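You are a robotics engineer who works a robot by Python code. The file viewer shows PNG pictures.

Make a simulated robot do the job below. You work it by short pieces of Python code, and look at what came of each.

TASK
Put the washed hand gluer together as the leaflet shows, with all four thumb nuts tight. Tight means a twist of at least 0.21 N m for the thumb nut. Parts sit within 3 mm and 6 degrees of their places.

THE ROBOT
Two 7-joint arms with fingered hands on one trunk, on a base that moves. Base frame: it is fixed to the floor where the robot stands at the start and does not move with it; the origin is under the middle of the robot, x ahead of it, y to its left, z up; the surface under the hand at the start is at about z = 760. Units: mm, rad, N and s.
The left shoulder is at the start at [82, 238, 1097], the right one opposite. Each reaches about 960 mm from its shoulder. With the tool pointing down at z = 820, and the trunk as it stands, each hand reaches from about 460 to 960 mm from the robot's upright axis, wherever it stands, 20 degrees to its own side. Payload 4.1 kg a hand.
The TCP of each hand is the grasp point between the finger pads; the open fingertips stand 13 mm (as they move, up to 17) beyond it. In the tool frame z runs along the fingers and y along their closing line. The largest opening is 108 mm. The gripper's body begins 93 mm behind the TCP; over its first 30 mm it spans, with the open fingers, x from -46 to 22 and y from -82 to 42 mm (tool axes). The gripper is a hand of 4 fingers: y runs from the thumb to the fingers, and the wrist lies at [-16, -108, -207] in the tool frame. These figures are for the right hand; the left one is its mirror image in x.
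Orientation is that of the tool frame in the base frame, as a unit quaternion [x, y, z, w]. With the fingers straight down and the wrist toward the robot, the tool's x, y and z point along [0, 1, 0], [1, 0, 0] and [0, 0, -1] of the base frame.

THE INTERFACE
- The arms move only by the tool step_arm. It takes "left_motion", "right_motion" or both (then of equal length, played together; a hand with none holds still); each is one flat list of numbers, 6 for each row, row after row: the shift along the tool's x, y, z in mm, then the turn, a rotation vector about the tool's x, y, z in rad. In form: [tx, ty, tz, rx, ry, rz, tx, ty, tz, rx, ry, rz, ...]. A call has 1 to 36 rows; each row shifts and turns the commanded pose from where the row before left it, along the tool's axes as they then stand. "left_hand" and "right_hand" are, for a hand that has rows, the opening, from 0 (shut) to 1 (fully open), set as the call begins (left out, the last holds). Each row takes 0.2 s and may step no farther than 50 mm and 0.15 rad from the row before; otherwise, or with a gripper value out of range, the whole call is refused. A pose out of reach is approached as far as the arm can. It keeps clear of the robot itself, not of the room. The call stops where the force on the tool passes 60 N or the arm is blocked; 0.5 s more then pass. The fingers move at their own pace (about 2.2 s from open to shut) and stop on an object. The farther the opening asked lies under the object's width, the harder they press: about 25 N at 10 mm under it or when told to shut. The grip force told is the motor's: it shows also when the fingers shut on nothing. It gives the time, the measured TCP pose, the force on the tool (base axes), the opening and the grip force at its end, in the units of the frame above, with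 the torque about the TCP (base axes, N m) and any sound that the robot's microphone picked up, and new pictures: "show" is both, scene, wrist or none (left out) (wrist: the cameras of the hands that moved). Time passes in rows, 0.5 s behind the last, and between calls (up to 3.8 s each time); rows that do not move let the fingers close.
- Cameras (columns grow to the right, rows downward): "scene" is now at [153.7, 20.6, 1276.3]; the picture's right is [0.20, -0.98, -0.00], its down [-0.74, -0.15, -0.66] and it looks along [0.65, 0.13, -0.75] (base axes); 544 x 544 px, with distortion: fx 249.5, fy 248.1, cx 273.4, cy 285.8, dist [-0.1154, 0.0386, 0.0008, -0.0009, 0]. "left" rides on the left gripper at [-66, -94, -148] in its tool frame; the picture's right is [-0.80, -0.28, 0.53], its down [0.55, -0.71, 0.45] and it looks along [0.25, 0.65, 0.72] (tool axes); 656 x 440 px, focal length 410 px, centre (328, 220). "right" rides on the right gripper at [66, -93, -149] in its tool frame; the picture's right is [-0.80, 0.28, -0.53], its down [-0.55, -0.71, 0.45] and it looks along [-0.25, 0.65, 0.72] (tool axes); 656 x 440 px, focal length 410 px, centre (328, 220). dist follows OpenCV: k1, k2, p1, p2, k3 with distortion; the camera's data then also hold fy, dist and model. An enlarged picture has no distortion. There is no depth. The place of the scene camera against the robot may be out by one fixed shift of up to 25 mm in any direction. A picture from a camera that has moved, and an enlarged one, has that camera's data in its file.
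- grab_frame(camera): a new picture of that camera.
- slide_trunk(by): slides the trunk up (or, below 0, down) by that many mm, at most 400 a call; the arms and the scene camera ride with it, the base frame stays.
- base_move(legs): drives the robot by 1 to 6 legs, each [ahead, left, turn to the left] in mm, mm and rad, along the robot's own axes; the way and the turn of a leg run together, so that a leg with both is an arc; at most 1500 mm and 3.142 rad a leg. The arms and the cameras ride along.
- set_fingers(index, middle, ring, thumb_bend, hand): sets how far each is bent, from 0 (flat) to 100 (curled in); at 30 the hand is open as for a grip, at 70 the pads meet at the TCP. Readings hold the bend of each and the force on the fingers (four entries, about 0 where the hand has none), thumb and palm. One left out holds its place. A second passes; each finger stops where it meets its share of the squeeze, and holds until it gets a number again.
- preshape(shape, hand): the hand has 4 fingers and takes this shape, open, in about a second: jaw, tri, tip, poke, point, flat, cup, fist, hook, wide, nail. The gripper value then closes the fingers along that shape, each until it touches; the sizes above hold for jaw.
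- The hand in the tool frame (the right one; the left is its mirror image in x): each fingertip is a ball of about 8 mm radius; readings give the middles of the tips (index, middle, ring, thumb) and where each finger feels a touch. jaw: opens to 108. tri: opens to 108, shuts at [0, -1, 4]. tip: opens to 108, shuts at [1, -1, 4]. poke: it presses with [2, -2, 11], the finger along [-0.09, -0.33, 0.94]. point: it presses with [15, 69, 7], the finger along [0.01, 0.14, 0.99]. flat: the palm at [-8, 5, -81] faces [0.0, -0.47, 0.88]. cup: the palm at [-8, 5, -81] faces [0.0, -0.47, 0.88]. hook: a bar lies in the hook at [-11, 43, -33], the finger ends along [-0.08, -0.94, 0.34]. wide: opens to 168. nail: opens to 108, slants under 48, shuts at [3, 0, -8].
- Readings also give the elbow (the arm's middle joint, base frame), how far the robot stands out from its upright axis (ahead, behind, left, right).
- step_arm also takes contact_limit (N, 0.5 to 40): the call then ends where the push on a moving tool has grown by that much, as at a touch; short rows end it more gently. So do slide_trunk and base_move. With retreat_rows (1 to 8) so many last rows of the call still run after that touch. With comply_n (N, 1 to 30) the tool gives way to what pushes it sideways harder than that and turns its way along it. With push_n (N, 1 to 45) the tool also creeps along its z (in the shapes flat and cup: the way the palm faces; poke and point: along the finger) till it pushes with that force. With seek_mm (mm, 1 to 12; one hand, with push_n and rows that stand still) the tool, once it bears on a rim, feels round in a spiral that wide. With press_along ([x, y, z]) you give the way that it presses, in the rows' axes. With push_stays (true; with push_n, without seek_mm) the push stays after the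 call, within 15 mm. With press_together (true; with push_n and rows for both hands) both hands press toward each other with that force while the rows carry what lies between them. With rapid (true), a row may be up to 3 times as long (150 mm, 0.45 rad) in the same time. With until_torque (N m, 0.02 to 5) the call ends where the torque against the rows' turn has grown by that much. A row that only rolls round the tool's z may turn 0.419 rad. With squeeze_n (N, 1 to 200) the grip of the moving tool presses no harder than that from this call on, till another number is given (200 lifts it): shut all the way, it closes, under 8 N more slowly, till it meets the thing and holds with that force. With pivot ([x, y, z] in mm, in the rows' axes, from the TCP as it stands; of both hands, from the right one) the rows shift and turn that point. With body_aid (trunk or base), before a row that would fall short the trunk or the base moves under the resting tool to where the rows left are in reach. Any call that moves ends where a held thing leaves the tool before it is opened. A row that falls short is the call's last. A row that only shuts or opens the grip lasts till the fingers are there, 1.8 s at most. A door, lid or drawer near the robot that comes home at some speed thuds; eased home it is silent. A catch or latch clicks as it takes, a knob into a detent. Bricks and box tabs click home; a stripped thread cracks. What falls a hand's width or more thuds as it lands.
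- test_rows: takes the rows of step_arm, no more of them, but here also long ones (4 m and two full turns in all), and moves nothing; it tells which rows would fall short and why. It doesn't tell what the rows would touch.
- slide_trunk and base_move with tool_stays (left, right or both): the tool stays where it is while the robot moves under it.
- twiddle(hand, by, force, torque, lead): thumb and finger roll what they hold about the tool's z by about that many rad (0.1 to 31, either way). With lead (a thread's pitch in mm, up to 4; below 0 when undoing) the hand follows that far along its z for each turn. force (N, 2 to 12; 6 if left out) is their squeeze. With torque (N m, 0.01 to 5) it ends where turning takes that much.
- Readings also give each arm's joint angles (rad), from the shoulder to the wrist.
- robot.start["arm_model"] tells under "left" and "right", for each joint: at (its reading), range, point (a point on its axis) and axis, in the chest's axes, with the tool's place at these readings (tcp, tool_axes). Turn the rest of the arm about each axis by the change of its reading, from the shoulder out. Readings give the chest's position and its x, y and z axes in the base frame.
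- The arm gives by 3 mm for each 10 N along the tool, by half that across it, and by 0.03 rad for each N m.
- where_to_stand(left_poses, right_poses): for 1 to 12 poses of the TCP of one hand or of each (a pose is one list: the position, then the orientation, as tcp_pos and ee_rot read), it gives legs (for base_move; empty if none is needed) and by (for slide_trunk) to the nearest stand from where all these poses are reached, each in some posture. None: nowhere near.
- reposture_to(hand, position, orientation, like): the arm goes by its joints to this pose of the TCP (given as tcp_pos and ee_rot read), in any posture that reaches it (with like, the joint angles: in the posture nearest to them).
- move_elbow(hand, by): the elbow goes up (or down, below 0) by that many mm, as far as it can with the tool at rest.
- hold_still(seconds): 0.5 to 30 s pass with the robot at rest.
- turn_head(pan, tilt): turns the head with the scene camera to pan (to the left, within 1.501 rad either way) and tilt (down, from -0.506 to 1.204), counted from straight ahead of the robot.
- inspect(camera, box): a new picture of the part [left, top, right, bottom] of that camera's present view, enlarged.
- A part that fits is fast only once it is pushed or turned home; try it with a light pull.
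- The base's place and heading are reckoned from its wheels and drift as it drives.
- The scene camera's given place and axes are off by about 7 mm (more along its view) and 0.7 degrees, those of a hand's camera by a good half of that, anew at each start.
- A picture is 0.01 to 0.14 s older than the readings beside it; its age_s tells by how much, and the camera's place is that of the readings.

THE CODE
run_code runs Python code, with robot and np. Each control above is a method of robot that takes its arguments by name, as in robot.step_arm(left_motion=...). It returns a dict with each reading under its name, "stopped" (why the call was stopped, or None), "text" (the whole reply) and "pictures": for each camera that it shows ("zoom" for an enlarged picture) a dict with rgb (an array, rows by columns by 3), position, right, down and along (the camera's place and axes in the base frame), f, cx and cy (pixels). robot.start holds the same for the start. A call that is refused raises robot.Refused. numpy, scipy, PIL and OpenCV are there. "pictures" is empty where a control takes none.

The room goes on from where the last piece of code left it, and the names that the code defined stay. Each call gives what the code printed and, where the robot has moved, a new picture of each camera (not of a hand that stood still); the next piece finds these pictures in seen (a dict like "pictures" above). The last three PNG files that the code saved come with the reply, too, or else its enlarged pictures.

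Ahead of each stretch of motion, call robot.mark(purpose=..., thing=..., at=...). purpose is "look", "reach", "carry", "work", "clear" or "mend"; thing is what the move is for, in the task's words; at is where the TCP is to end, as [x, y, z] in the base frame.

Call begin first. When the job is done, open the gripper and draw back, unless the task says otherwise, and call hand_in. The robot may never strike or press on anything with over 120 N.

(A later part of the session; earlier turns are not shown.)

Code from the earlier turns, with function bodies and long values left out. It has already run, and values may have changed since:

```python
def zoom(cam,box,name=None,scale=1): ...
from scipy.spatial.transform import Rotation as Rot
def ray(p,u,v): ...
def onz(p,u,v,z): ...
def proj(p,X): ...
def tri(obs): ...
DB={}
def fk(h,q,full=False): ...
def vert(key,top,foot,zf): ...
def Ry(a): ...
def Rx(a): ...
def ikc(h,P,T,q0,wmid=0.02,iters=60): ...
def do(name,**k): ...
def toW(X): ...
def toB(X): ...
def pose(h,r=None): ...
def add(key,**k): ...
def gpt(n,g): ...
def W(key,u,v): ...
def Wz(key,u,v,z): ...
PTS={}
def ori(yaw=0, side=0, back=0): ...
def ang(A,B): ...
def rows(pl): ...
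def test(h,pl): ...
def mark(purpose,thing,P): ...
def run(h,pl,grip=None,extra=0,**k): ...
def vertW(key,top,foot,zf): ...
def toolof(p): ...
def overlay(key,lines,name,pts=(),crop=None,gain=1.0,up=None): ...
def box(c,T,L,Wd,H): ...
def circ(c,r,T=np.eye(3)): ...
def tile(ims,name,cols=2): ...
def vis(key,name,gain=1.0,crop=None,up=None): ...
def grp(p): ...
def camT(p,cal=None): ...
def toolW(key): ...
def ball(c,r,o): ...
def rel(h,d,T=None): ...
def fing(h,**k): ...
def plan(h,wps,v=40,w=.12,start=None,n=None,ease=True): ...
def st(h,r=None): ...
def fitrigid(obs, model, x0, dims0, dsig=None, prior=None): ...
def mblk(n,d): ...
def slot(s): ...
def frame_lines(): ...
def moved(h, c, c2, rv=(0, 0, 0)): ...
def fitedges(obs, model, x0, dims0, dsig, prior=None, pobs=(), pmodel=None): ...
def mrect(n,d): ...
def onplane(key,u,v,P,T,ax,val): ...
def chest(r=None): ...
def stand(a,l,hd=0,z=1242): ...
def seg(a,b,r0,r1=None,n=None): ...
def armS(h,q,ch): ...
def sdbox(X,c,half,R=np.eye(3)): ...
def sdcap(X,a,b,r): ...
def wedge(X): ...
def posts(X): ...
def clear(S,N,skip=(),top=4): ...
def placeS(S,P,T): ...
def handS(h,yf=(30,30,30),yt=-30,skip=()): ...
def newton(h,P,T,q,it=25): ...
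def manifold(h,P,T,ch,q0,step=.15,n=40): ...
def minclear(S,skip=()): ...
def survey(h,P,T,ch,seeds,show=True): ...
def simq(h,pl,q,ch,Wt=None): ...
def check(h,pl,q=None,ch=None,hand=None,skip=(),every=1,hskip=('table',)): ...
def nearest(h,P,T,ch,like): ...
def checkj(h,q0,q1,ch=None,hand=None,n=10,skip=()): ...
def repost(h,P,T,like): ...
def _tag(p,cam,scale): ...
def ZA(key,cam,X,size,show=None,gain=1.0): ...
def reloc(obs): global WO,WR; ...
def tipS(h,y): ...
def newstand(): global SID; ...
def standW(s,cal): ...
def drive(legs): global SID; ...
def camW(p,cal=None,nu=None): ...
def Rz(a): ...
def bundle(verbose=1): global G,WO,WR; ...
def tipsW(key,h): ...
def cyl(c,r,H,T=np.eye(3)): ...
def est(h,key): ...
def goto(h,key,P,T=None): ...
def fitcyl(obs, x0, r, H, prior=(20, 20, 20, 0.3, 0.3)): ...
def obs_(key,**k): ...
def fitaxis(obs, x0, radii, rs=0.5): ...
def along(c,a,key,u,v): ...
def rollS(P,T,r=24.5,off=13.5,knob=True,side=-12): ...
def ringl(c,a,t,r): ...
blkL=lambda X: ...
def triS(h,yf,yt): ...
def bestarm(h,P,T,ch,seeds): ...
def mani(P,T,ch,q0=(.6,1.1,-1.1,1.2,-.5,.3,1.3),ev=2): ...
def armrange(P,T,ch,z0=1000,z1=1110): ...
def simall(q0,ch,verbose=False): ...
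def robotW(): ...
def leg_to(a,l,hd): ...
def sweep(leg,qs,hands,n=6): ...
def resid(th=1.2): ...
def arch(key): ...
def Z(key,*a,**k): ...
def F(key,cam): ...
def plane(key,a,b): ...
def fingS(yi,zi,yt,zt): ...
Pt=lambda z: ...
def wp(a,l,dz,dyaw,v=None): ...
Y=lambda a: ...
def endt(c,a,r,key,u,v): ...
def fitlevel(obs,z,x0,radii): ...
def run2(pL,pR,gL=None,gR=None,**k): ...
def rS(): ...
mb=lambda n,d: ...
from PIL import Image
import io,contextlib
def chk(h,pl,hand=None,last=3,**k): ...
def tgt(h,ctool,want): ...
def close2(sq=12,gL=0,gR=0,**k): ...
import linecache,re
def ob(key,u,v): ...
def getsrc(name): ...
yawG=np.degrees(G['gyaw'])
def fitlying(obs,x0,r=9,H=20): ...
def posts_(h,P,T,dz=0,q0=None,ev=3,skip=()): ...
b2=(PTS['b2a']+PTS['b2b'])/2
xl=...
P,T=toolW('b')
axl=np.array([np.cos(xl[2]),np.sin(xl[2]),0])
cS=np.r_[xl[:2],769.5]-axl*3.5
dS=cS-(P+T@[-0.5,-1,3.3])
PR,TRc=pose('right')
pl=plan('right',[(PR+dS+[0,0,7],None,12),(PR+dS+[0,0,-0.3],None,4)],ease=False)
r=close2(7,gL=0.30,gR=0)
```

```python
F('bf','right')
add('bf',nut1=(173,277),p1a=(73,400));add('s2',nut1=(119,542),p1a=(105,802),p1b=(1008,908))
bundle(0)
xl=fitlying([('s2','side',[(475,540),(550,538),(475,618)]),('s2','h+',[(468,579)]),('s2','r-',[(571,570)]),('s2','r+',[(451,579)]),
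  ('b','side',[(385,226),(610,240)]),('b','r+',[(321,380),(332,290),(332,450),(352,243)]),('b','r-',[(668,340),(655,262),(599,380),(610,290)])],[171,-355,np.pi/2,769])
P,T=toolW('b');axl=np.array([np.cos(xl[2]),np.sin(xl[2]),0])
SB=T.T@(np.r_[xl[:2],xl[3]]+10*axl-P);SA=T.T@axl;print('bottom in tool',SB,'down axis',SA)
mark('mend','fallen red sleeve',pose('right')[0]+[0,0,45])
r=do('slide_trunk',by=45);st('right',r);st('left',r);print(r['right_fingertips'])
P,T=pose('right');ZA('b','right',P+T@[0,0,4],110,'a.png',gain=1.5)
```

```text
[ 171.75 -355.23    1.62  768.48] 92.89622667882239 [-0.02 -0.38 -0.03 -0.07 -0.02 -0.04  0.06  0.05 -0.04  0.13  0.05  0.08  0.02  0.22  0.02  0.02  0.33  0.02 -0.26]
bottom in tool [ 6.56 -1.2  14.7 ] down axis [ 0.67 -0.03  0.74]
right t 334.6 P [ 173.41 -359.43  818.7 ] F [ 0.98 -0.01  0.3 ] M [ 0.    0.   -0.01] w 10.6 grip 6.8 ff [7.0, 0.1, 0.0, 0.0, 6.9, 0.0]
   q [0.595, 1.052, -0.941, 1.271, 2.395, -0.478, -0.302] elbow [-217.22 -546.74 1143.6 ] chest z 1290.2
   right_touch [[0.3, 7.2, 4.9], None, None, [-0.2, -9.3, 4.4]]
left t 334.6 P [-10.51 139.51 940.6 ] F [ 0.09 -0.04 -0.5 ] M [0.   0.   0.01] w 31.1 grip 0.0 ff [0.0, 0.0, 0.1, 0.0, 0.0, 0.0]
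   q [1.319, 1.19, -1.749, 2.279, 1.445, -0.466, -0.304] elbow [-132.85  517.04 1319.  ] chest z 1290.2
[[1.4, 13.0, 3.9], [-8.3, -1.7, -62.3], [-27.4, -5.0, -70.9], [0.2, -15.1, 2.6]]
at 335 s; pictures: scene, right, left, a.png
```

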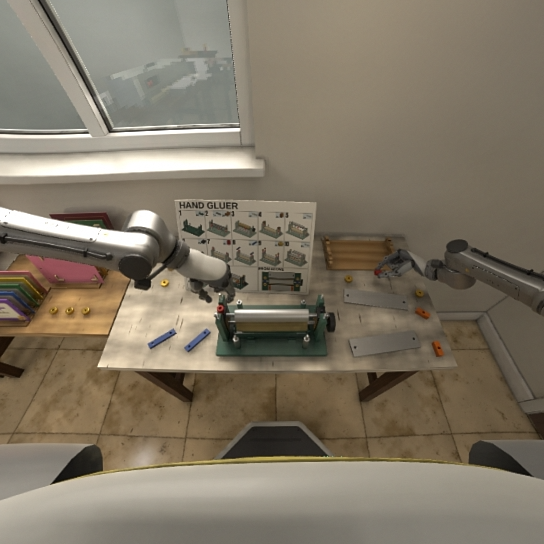

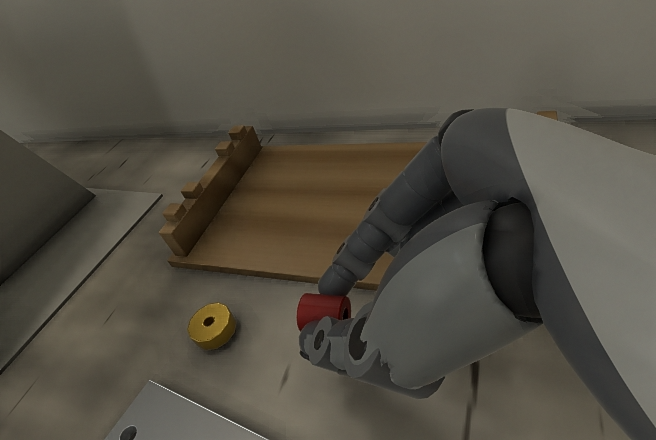

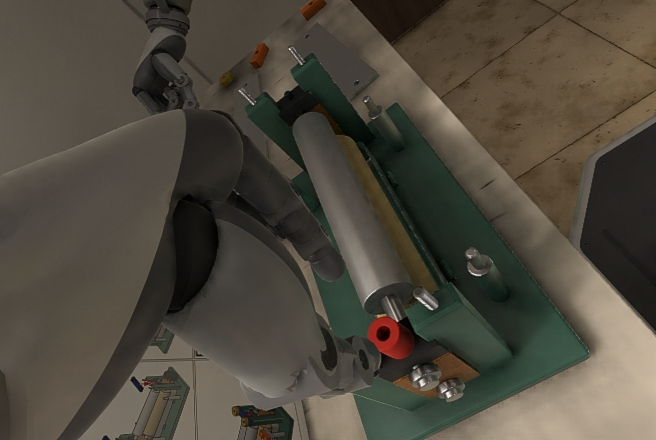

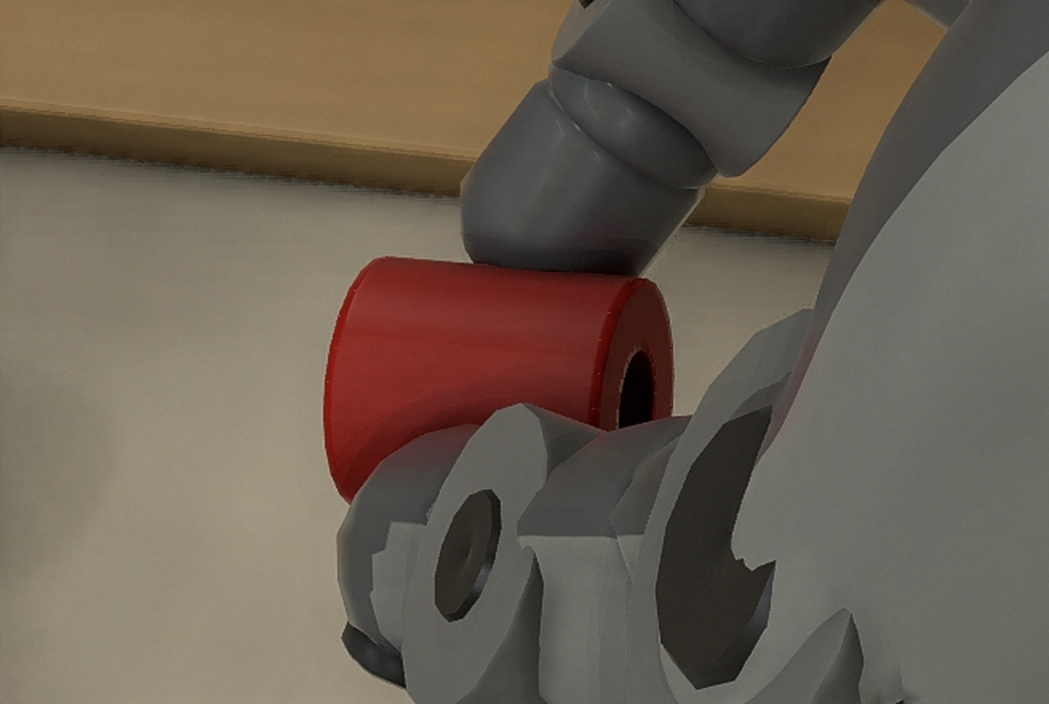

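```python
old=DB['b']['rgb'].copy()
P,T=pose('right');ZA('b','right',P+T@[0,0,4],110,'a.png',gain=1.5)
def redmask(im):
    im=im.astype(float);return (im[...,0]>1.8*im[...,1])&(im[...,0]>40)
for im in (old,DB['b']['rgb']):
    m=redmask(im);yy,xx=np.nonzero(m);print(m.sum(),xx.mean().round(2),yy.mean().round(2),xx.min(),xx.max(),yy.min(),yy.max())
Ti=ori(92+yawG,42)
dn=Ti@SA;Ti=Rot.from_rotvec(np.cross(dn,[0,0,-1])).as_matrix()@Ti;print(Ti@SA)
Pi=np.r_[slot('R')[:2],877]-Ti@SB;print(Pi)
pR=plan('right',[([120,-300,850],ori(60,-25)),([35,-220,900],ori(92,15)),(Pi+[0,-35,33],Ti),(Pi+[0,0,30],Ti,20),(Pi+[0,0,17],Ti,10)],v=30,w=.14)
b=io.StringIO()
with contextlib.redirect_stdout(b): q2=check('right',pR,hand=tipS('right',14))
print('\n'.join(b.getvalue().split('\n')[-9:]))
d=PTS['b2b']-PTS['b2a'];yb2=np.degrees(np.arctan2(d[1],d[0]))-90
Tb2=ori(yb2)
pL=plan('left',[([-12,195,935],None),(np.r_[b2[:2]+[0,5],860],Tb2),(np.r_[b2[:2],805],Tb2)],v=30,n=len(pR)-1)
b=io.StringIO()
with contextlib.redirect_stdout(b): q2=check('left',pL,hand=tipS('left',28))
print('\n'.join(b.getvalue().split('\n')[::3]))
```

```text
19541 294.0 220.55 202 419 161 313
20283 297.59 220.29 202 419 161 313
[-0. -0. -1.]
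[ -19.12 -126.64  892.33]
16 [  22. -209.  906.] [ 0.65  1.24 -1.15  2.28  1.03 -0.6  -0.51] lim4 0.24 el [-240. -581. 1199.] (215, 'wrist', 'posts') (45, 'index', 'posts') 
17 [   2. -194.  916.] [ 0.48  1.22 -1.08  2.37  0.68 -0.6  -0.38] lim4 0.14 el [-272. -585. 1169.] (214, 'wrist', 'posts') (39, 'index', 'posts') 
18 [ -14. -177.  923.] [ 0.32  1.16 -1.02  2.43  0.39 -0.64 -0.33] lim4 0.09 el [-305. -579. 1130.] (212, 'wrist', 'posts') (25, 'index', 'posts') 
19 [ -19. -157.  925.] [ 0.23  1.06 -0.99  2.43  0.21 -0.67 -0.33] lim4 0.08 el [-323. -563. 1092.] (202, 'wrist', 'posts') (13, 'index', 'posts') 
20 [ -19. -138.  924.] [ 0.25  1.   -1.02  2.43  0.18 -0.73 -0.33] lim4 0.08 el [-313. -549. 1075.] (191, 'wrist', 'posts') (14, 'index', 'posts') 
21 [ -19. -127.  920.] [ 0.26  0.96 -1.03  2.42  0.17 -0.75 -0.33] lim4 0.09 el [-310. -539. 1064.] (182, 'wrist', 'posts') (17, 'index', 'posts') 
22 [ -19. -127.  913.] [ 0.25  0.96 -1.03  2.4   0.16 -0.74 -0.34] lim4 0.11 el [-313. -538. 1060.] (177, 'wrist', 'posts') (11, 'index', 'posts') 
23 [ -19. -127.  909.] [ 0.24  0.95 -1.04  2.39  0.15 -0.73 -0.34] lim4 0.12 el [-314. -537. 1059.] (175, 'wrist', 'posts') (9, 'index', 'posts') 

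0 [-11. 140. 941.] [ 1.32  1.19 -1.75  2.28  1.45 -0.47 -0.3 ] lim4 0.23 el [-133.  514. 1321.] (212, 'wrist', 'posts') (32, 'thumb', 'posts') 
3 [-11. 171. 939.] [ 1.32  1.25 -1.76  2.27  1.59 -0.46 -0.47] lim4 0.25 el [-150.  528. 1330.] (225, 'wrist', 'posts') (25, 'index', 'posts') 
6 [-13. 202. 932.] [ 1.3   1.3  -1.72  2.22  1.8  -0.52 -0.76] lim4 0.29 el [-164.  539. 1332.] (235, 'wrist', 'posts') (31, 'index', 'posts') 
9 [-21. 216. 921.] [ 1.26  1.28 -1.67  2.16  1.96 -0.64 -1.05] lim4 0.35 el [-163.  539. 1322.] (232, 'wrist', 'posts') (33, 'index', 'posts') 
12 [-31. 227. 905.] [ 1.22  1.26 -1.64  2.12  2.03 -0.75 -1.26] lim4 0.40 el [-159.  536. 1310.] (221, 'wrist', 'posts') (41, 'index', 'posts') 
15 [-41. 234. 885.] [ 1.19  1.22 -1.64  2.07  2.04 -0.84 -1.42] lim4 0.44 el [-151.  530. 1295.] (204, 'wrist', 'posts') (47, 'index', 'posts') 
18 [-45. 236. 861.] [ 1.16  1.15 -1.65  2.01  2.04 -0.92 -1.57] lim4 0.50 el [-137.  517. 1277.] (180, 'wrist', 'posts') (41, 'curled', 'posts') 
21 [-45. 233. 820.] [ 1.11  1.09 -1.67  1.94  2.   -0.88 -1.6 ] lim4 0.58 el [-130.  506. 1249.] (148, 'wrist', 'posts') (28, 'curled', 'posts')
at 335 s; pictures: a.png
```

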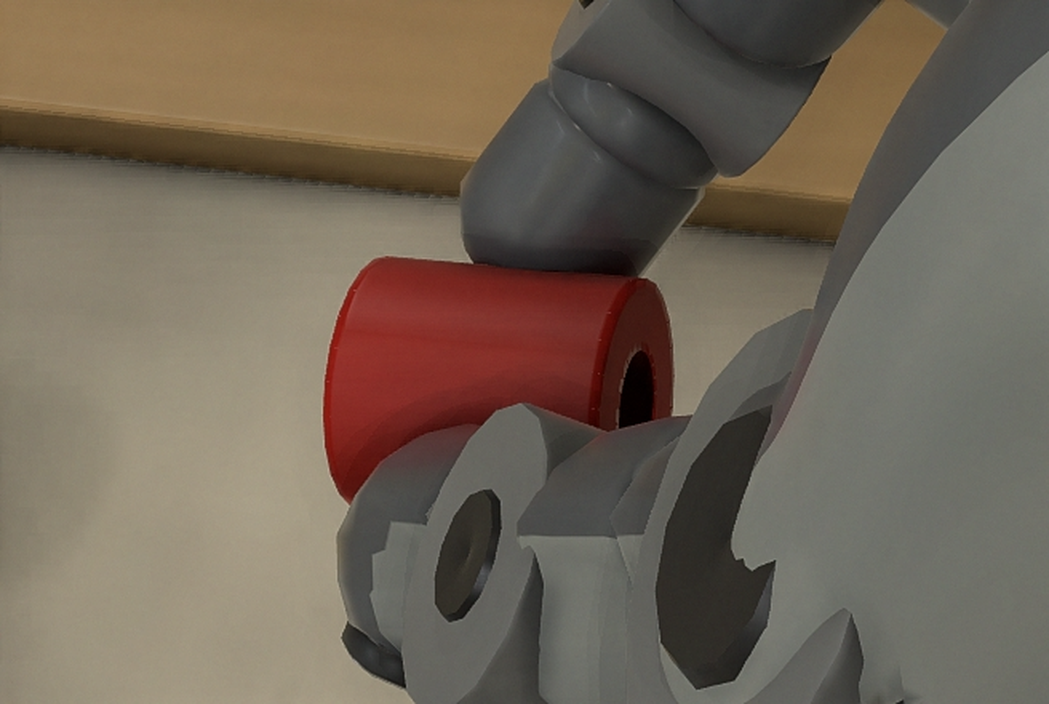

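```python
mark('reach','blue bar',np.r_[b2[:2],765])
r=do('preshape',shape='nail',hand='left');st('left',r);st('right',r)
pR=plan('right',[([120,-300,850],ori(60,-25)),([35,-220,900],ori(92,15)),(Pi+[0,-35,33],Ti),(Pi+[0,0,30],Ti,20),(Pi+[0,0,17],Ti,10)],v=30,w=.14)
pL=plan('left',[([-12,200,935],None),(np.r_[b2[:2]+[0,5],860],Tb2),(np.r_[b2[:2],800],Tb2)],v=30,n=len(pR)-1)
mark('carry','red sleeve',Pi+[0,0,17])
r=run2(pL,pR,0.27,None)
print(r['left_fingertips'],r['right_fingertips'])
ZA('b','right',np.r_[slot('R')[:2],895],130,'a.png',gain=1.3)
ZA('s','scene',np.r_[slot('R')[:2],895],80,'b.png',gain=1.3)
ZA('a','left',b2,170,'c.png',gain=1.2)
```

```text
left t 335.5 P [-11.38 140.01 942.2 ] F [-0.01  0.22  0.  ] M [-0.03  0.    0.02] w 100.3 grip 0.0 ff [0.0, 0.0, 0.0, 0.0, 0.0, 0.1]
   q [1.319, 1.192, -1.749, 2.279, 1.449, -0.466, -0.309] elbow [-134.73  515.8  1320.8 ] chest z 1290.2
right t 335.5 P [ 172.93 -359.54  819.  ] F [0.58 0.07 0.  ] M [ 0.01 -0.02 -0.04] w 10.6 grip 7.3 ff [7.1, 0.0, 0.0, 0.1, 7.0, 0.0]
   q [0.595, 1.054, -0.941, 1.271, 2.396, -0.478, -0.302] elbow [-217.22 -546.74 1143.6 ] chest z 1290.2
   right_touch [[0.8, 7.6, 5.0], None, None, [-0.2, -8.8, 3.6]]
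STOPPED: stopped in row 18 (right hand): the held thing left the tool; the commanded pose is now the measured one
left t 339.5 P [-42.36 234.43 873.9 ] F [0.33 0.73 0.6 ] M [ 0.02 -0.01 -0.03] w 28.0 grip 0.0 ff [0.1, 0.0, 0.0, 0.0, 0.0, 0.0]
   q [1.148, 1.185, -1.618, 2.033, 2.03, -0.876, -1.484] elbow [-149.    529.38 1282.8 ] chest z 1295.0
   heard thud
   err [ 2.49  3.45 73.9 ] rot deg [-0.35  0.51  6.16]
right t 339.5 P [  23.76 -209.76  906.  ] F [-0.42  0.52  0.3 ] M [-0.03  0.01  0.  ] w 0.0 grip 1.3 ff [0.0, 0.0, 0.0, 0.2, 0.0, 0.1]
   q [0.621, 1.234, -1.141, 2.262, 1.019, -0.593, -0.532] elbow [-240.76 -578.46 1198.1 ] chest z 1295.0
   heard thud
   err [ 42.87 -83.12  -3.33] rot deg [-2.   21.32  0.77]
    ['heard: thud', 'stopped in row 18 (right hand): the held thing left the tool; the commanded pose is now the measured one']
[[-1.6, 22.0, -6.8], [8.6, -4.6, -50.5], [26.9, -6.8, -60.1], [0.9, -22.3, -9.1]] [[2.2, 7.5, 4.0], [-9.6, -4.2, -51.1], [-27.2, -6.8, -60.2], [1.3, -8.7, 4.3]]
at 340 s; pictures: scene, right, left, a.png, b.png, c.png
```

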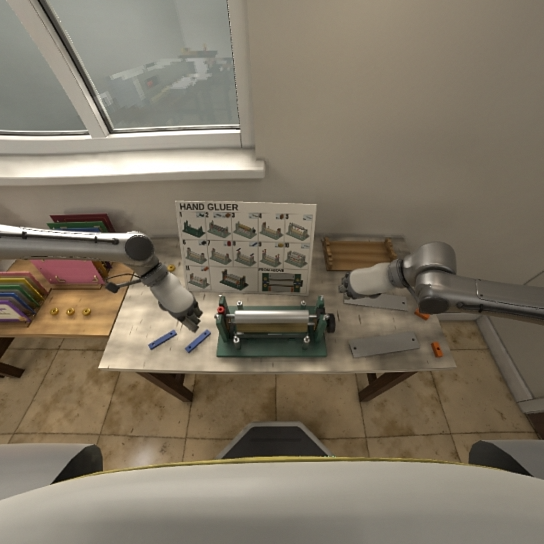

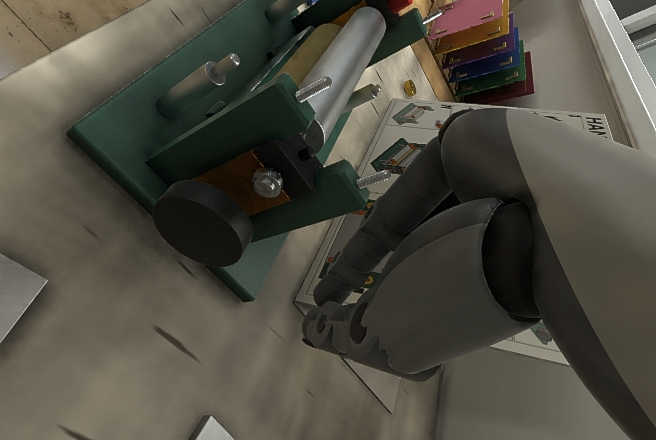

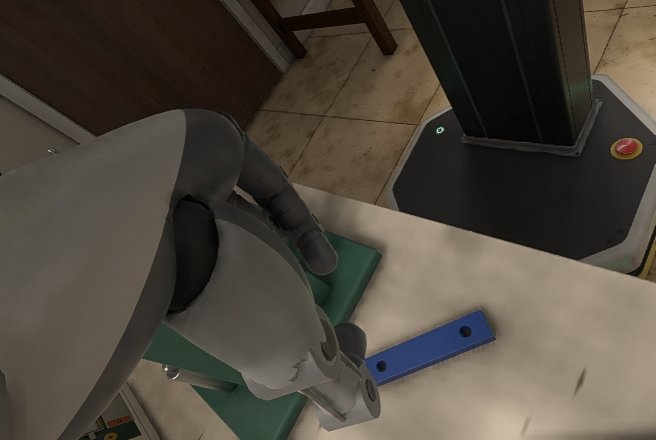

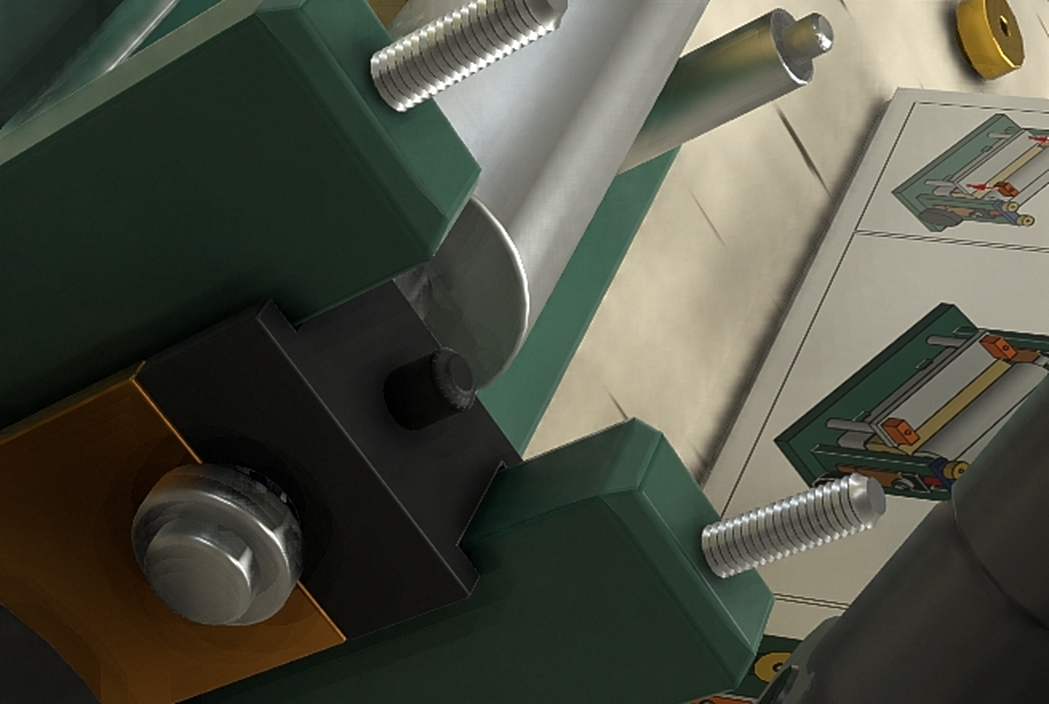

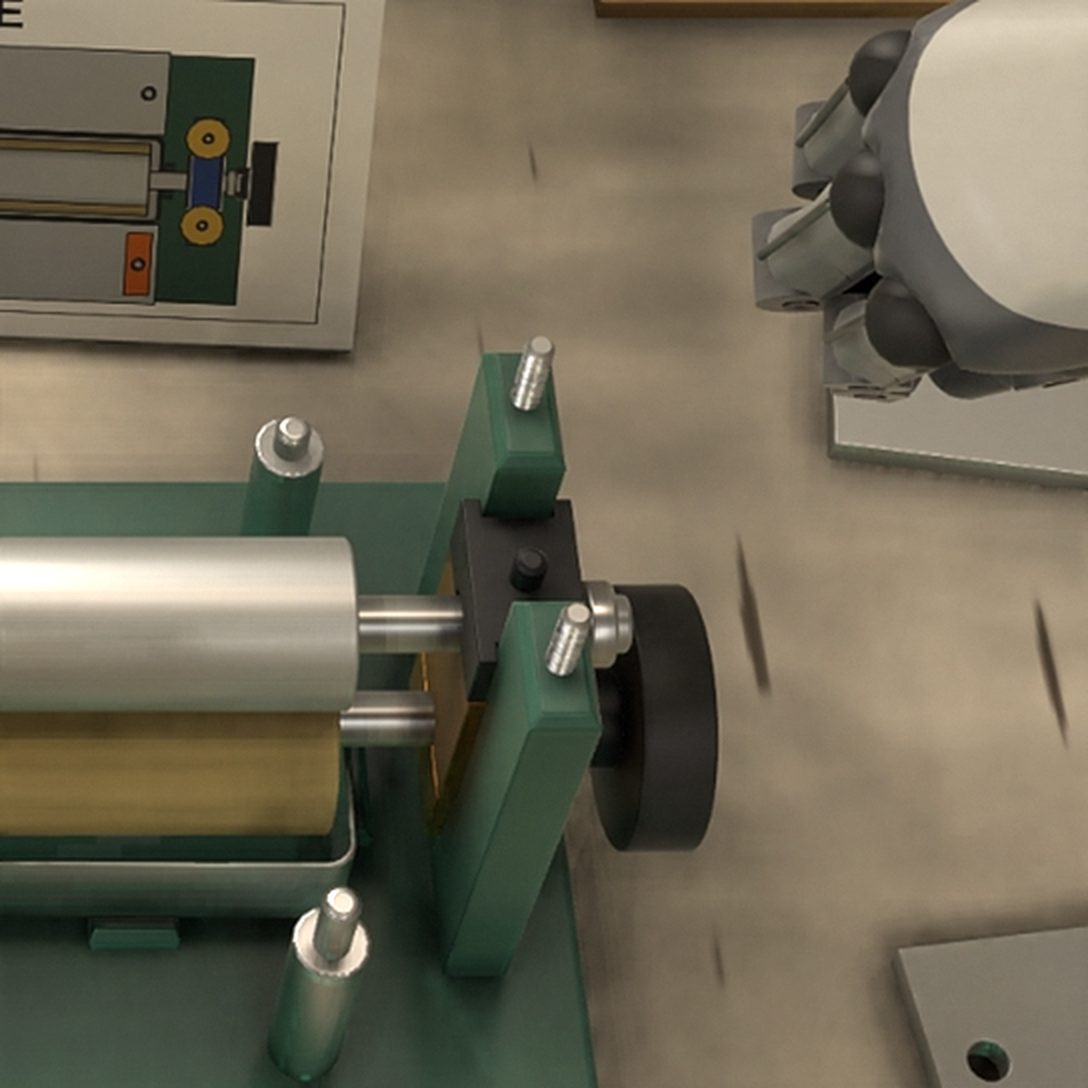

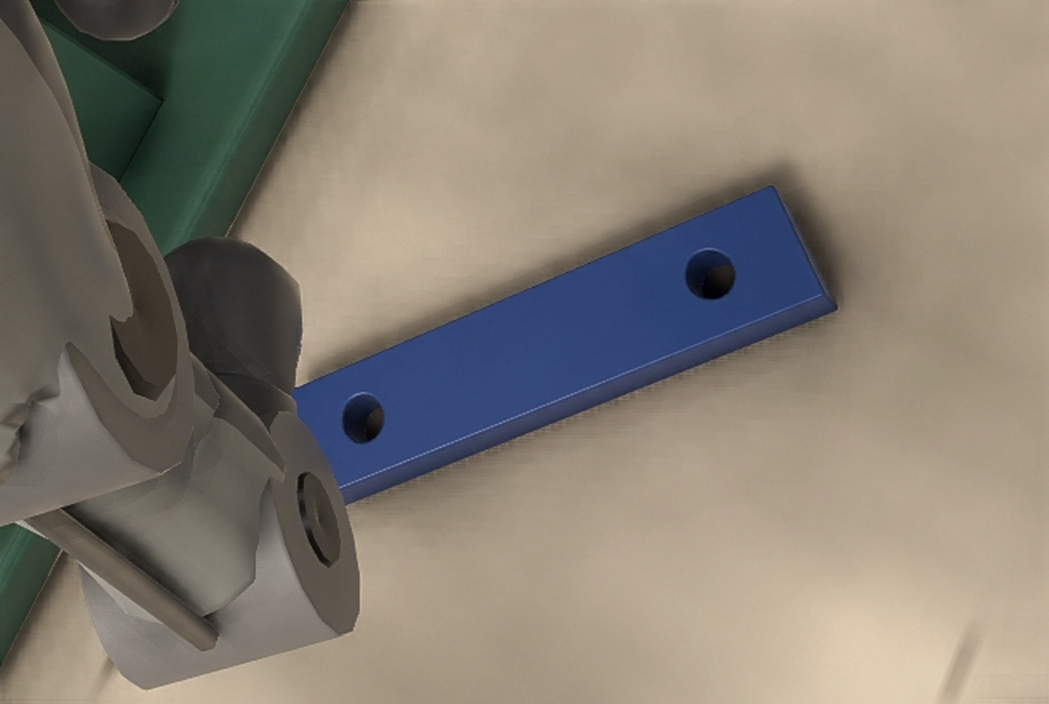

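```python
r=robot.grab_frame(camera='scene')
Image.fromarray(r['pictures']['scene']['rgb']).resize((1088,1088),Image.LANCZOS).save('a.png')
Z('b','scene',[310,220,470,380],'b.png')
Z('c','scene',[380,250,544,414],'c.png')
```

```text
at 340 s; pictures: a.png, b.png, c.png
```

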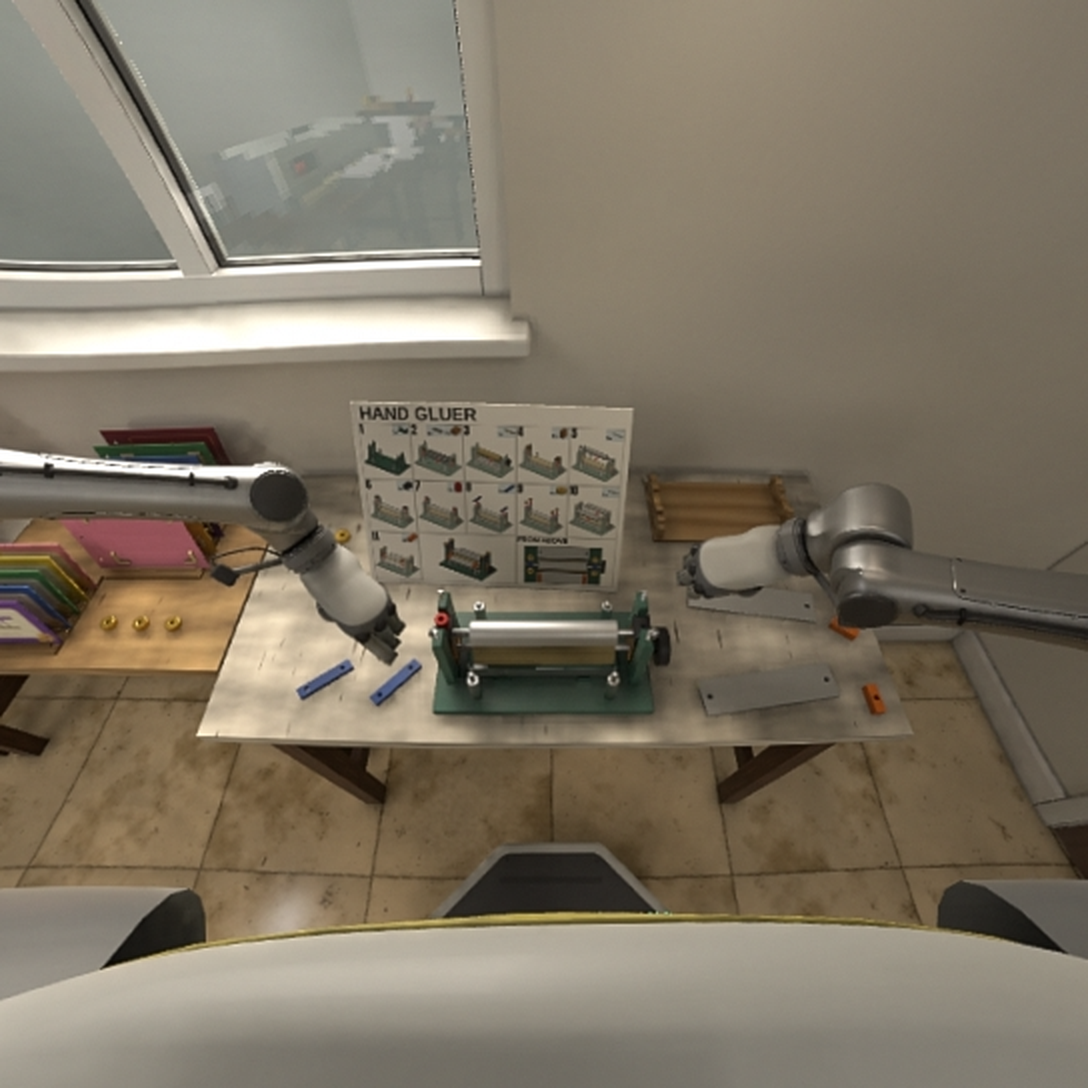

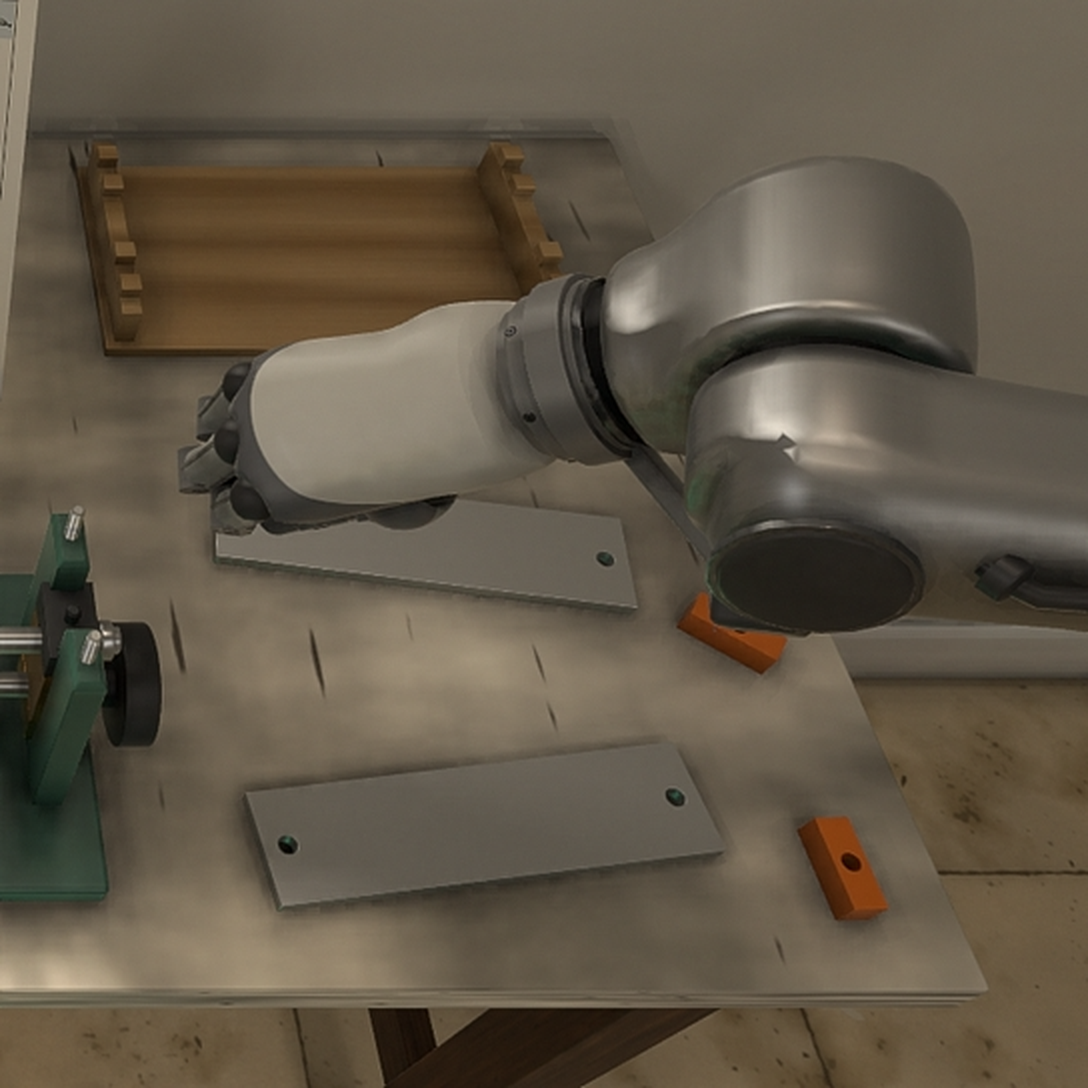

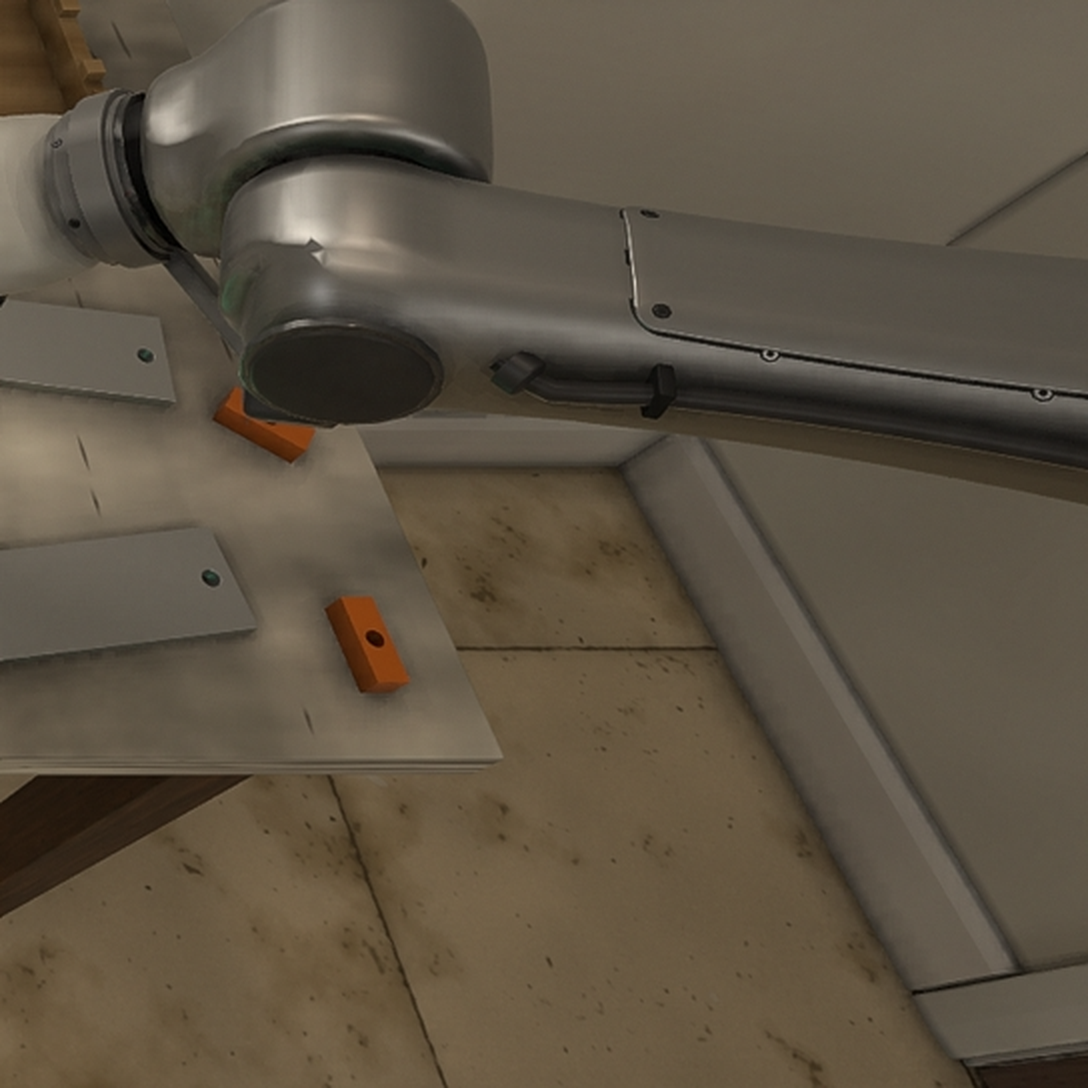

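```python
pR=plan('right',[([130,-335,870],ori(65,0))],v=30,w=.14)
pL=plan('left',[(np.r_[b2[:2],800],Tb2)],v=30,n=len(pR)-1)
_=chk('right',pR,hand=tipS('right',30));_=chk('left',pL,hand=tipS('left',28))
mark('mend','fallen red sleeve',[130,-335,870])
r=run2(pL,pR,None,0.45)
Z('b','scene',[310,220,470,380],'b.png')
ZA('a','left',b2,200,'c.png',gain=1.2)
```

```text
right 9 rows; min lim 0.25 min clear [(34, 'index', 'posts', '0'), (42, 'index', 'posts', '1')] q_end [ 0.78  1.18 -1.11  1.69  1.73 -0.71 -0.71]
left 9 rows; min lim 0.48 min clear [(25, 'curled', 'posts', '7'), (25, 'curled', 'posts', '8')] q_end [ 1.06  1.05 -1.66  1.88  1.97 -0.88 -1.61]
left t 342.3 P [-44.64 230.85 802.1 ] F [-0.06  0.36  0.2 ] M [ 0.02 -0.01  0.02] w 28.0 grip 0.0 ff [0.0, 0.0, 0.0, 0.0, 0.0, 0.0]
   q [1.051, 1.049, -1.649, 1.881, 1.96, -0.873, -1.614] elbow [-130.96  502.03 1235.6 ] chest z 1299.7
   err [ 0.22 -0.13  2.1 ] rot deg [-0.13 -0.19  0.28]
right t 342.3 P [ 127.78 -337.06  869.  ] F [-0.23  0.21 -0.4 ] M [-0.01 -0.   -0.02] w 47.7 grip 0.2 ff [0.0, 0.0, 0.1, 0.0, 0.0, 0.1]
   q [0.768, 1.175, -1.094, 1.689, 1.723, -0.71, -0.705] elbow [-201.39 -560.04 1212.4 ] chest z 1299.7
   err [-2.22 -2.06 -1.  ] rot deg [-0.1   0.05 -0.11]
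at 342 s; pictures: scene, right, left, b.png, c.png
```

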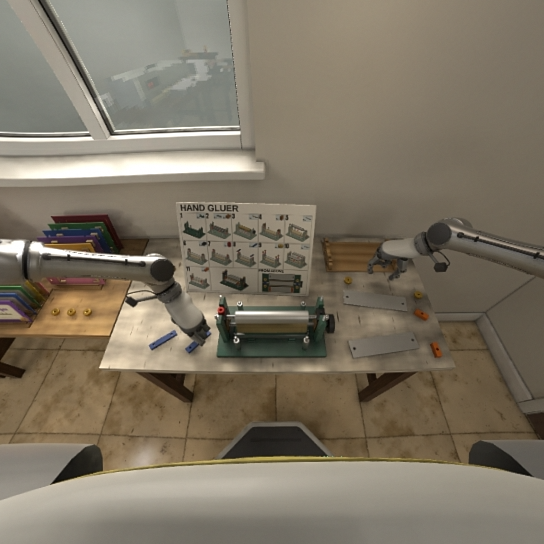

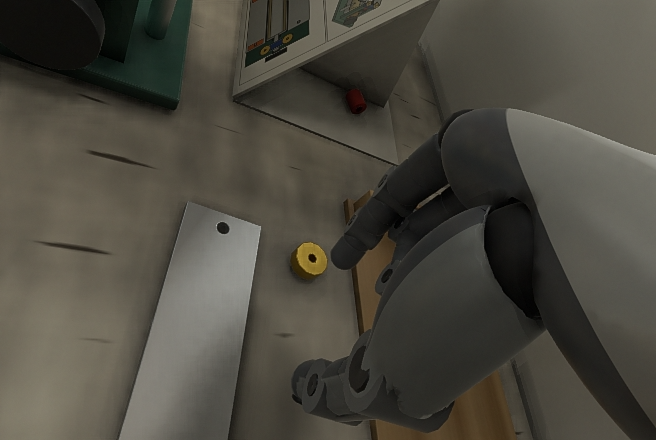

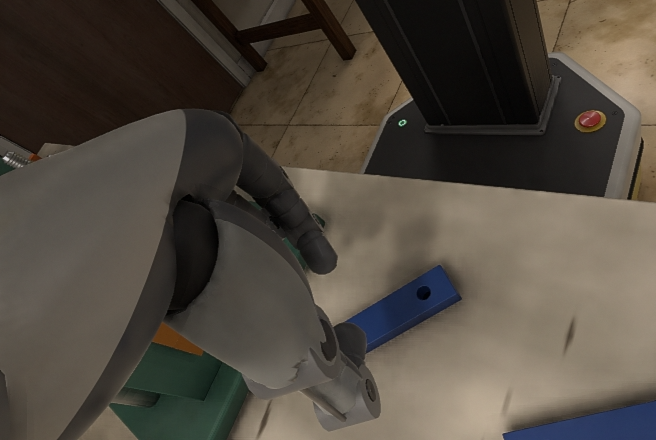

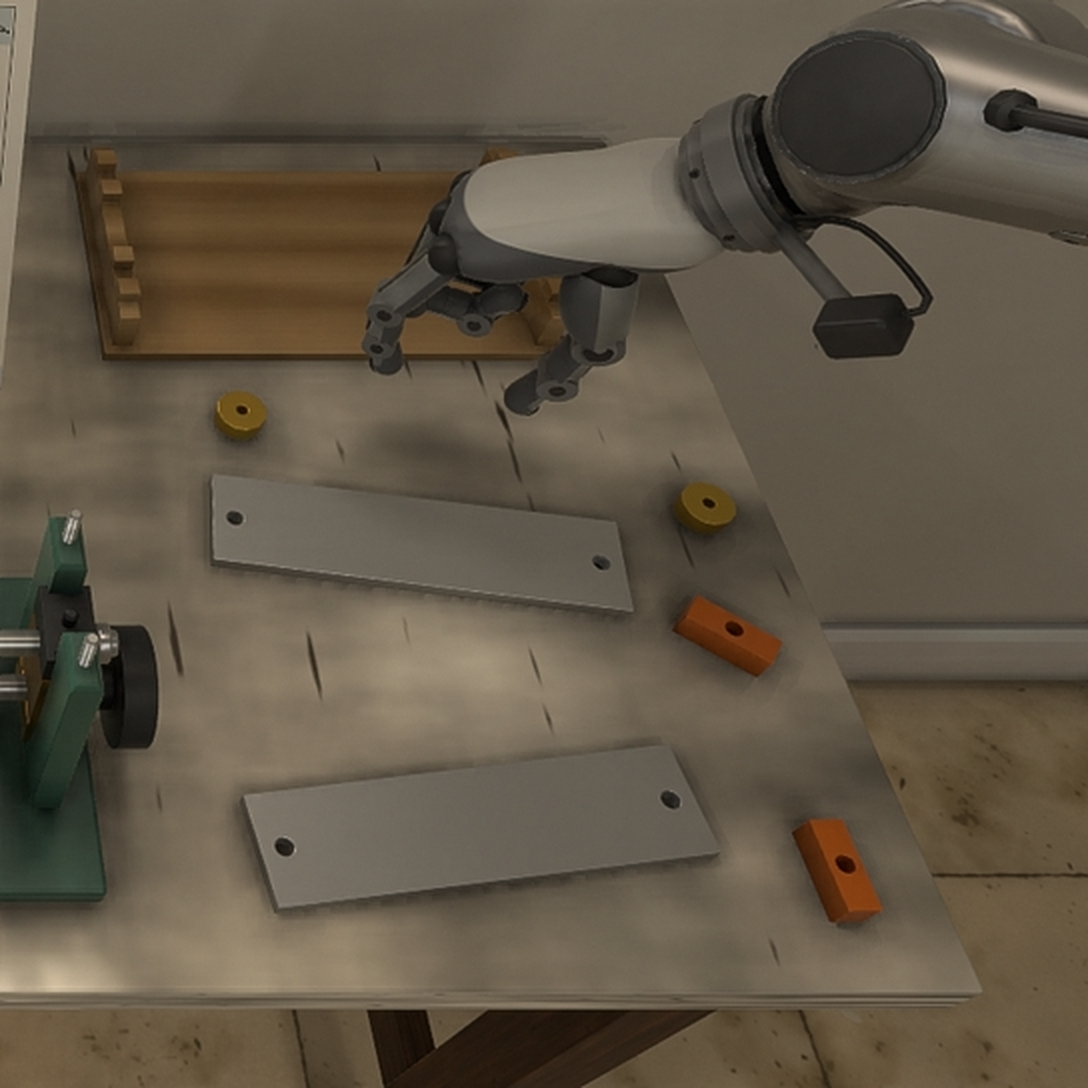

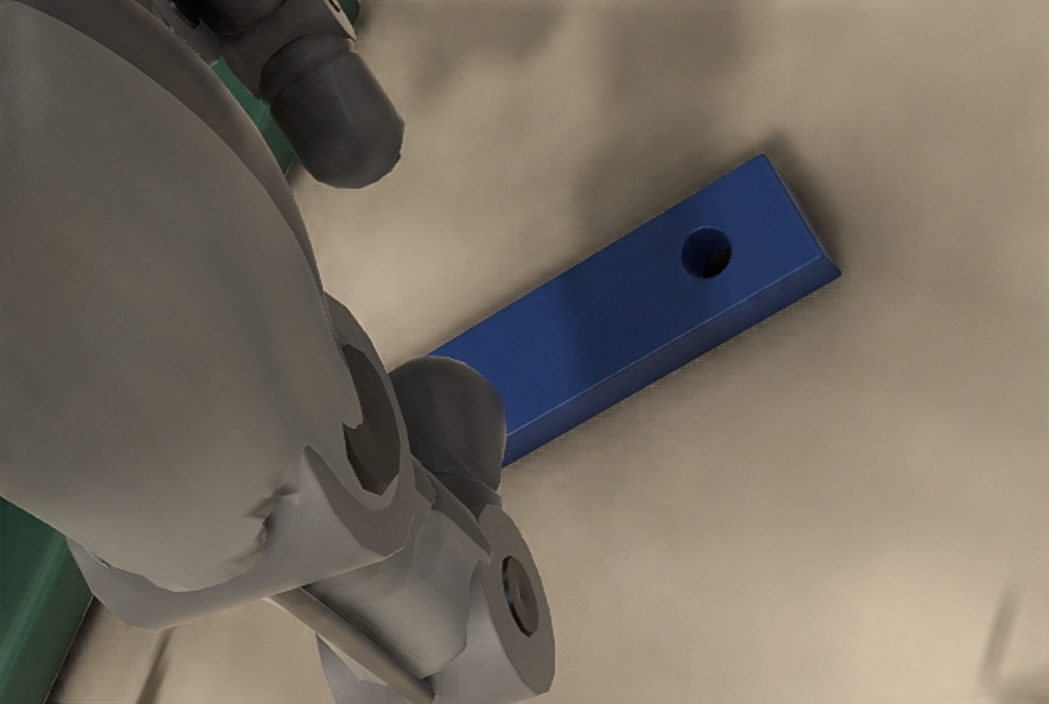

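```python
Z('u1','right',[215,0,455,180],'a.png')
Z('u2','right',[326,78,392,124],'b.png',gain=1.8) if False else None
p=Z('u2','right',[316,72,398,128],'b.png')
im=Image.open('b.png');Image.fromarray(np.clip(np.asarray(im).astype(float)*2.2,0,255).astype('uint8')).save('b.png')
im=Image.open('a.png');Image.fromarray(np.clip(np.asarray(im).astype(float)*1.8,0,255).astype('uint8')).save('a.png')
F('uf','right')
for n in ['wedge','sdbox','clear','armS','handS','posts']:print(getsrc(n))
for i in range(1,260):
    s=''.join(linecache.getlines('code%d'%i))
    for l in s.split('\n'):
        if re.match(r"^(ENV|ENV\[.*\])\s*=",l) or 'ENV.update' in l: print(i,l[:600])
```

```text
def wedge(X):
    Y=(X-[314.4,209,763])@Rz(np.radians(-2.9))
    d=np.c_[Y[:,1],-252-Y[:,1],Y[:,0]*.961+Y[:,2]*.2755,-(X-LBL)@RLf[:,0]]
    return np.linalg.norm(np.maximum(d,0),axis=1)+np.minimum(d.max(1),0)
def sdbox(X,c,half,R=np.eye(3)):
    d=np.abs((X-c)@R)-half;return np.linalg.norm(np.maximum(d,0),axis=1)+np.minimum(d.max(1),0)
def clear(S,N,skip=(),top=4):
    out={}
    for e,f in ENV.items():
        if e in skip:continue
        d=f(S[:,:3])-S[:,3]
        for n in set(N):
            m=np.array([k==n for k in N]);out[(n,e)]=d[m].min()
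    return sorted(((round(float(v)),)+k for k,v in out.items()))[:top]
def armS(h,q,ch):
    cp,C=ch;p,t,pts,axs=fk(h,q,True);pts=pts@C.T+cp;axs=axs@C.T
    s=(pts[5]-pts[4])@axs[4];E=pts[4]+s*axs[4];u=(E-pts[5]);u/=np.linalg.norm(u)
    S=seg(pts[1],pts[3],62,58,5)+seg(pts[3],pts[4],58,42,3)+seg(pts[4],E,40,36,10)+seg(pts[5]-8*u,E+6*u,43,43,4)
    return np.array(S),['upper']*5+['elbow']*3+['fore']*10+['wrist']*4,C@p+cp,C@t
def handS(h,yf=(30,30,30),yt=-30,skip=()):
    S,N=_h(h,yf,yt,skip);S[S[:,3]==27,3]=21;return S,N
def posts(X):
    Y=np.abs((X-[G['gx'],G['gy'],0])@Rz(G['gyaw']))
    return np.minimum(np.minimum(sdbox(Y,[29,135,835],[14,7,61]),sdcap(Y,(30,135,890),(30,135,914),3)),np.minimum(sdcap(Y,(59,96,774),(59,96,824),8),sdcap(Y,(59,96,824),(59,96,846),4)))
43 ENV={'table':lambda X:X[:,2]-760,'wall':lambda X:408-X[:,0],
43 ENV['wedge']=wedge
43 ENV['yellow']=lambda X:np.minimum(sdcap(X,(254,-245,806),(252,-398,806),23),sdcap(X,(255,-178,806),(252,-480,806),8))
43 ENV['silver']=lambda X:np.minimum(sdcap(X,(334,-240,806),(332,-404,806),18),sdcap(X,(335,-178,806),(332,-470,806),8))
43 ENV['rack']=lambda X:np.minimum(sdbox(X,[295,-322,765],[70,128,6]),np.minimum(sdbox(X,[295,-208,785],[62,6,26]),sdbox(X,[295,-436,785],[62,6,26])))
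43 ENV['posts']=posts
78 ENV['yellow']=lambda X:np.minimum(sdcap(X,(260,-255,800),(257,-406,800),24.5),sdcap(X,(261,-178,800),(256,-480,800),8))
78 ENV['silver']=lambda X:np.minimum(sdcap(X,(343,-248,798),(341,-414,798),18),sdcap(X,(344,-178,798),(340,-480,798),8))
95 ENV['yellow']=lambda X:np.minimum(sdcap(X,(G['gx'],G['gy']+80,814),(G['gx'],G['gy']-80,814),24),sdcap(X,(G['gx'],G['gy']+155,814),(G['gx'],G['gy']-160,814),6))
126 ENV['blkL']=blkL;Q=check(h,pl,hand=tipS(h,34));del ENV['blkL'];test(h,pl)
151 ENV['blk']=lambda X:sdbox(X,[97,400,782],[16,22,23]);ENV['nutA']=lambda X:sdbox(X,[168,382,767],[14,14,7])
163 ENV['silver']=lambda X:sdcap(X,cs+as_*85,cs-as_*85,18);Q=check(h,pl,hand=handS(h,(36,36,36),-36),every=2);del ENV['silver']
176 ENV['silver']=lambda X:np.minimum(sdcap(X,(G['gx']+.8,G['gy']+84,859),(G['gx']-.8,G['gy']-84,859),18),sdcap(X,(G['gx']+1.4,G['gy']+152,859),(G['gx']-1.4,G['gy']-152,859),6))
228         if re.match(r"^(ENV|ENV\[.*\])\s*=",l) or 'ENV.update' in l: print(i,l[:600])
at 342 s; pictures: b.png, a.png
```

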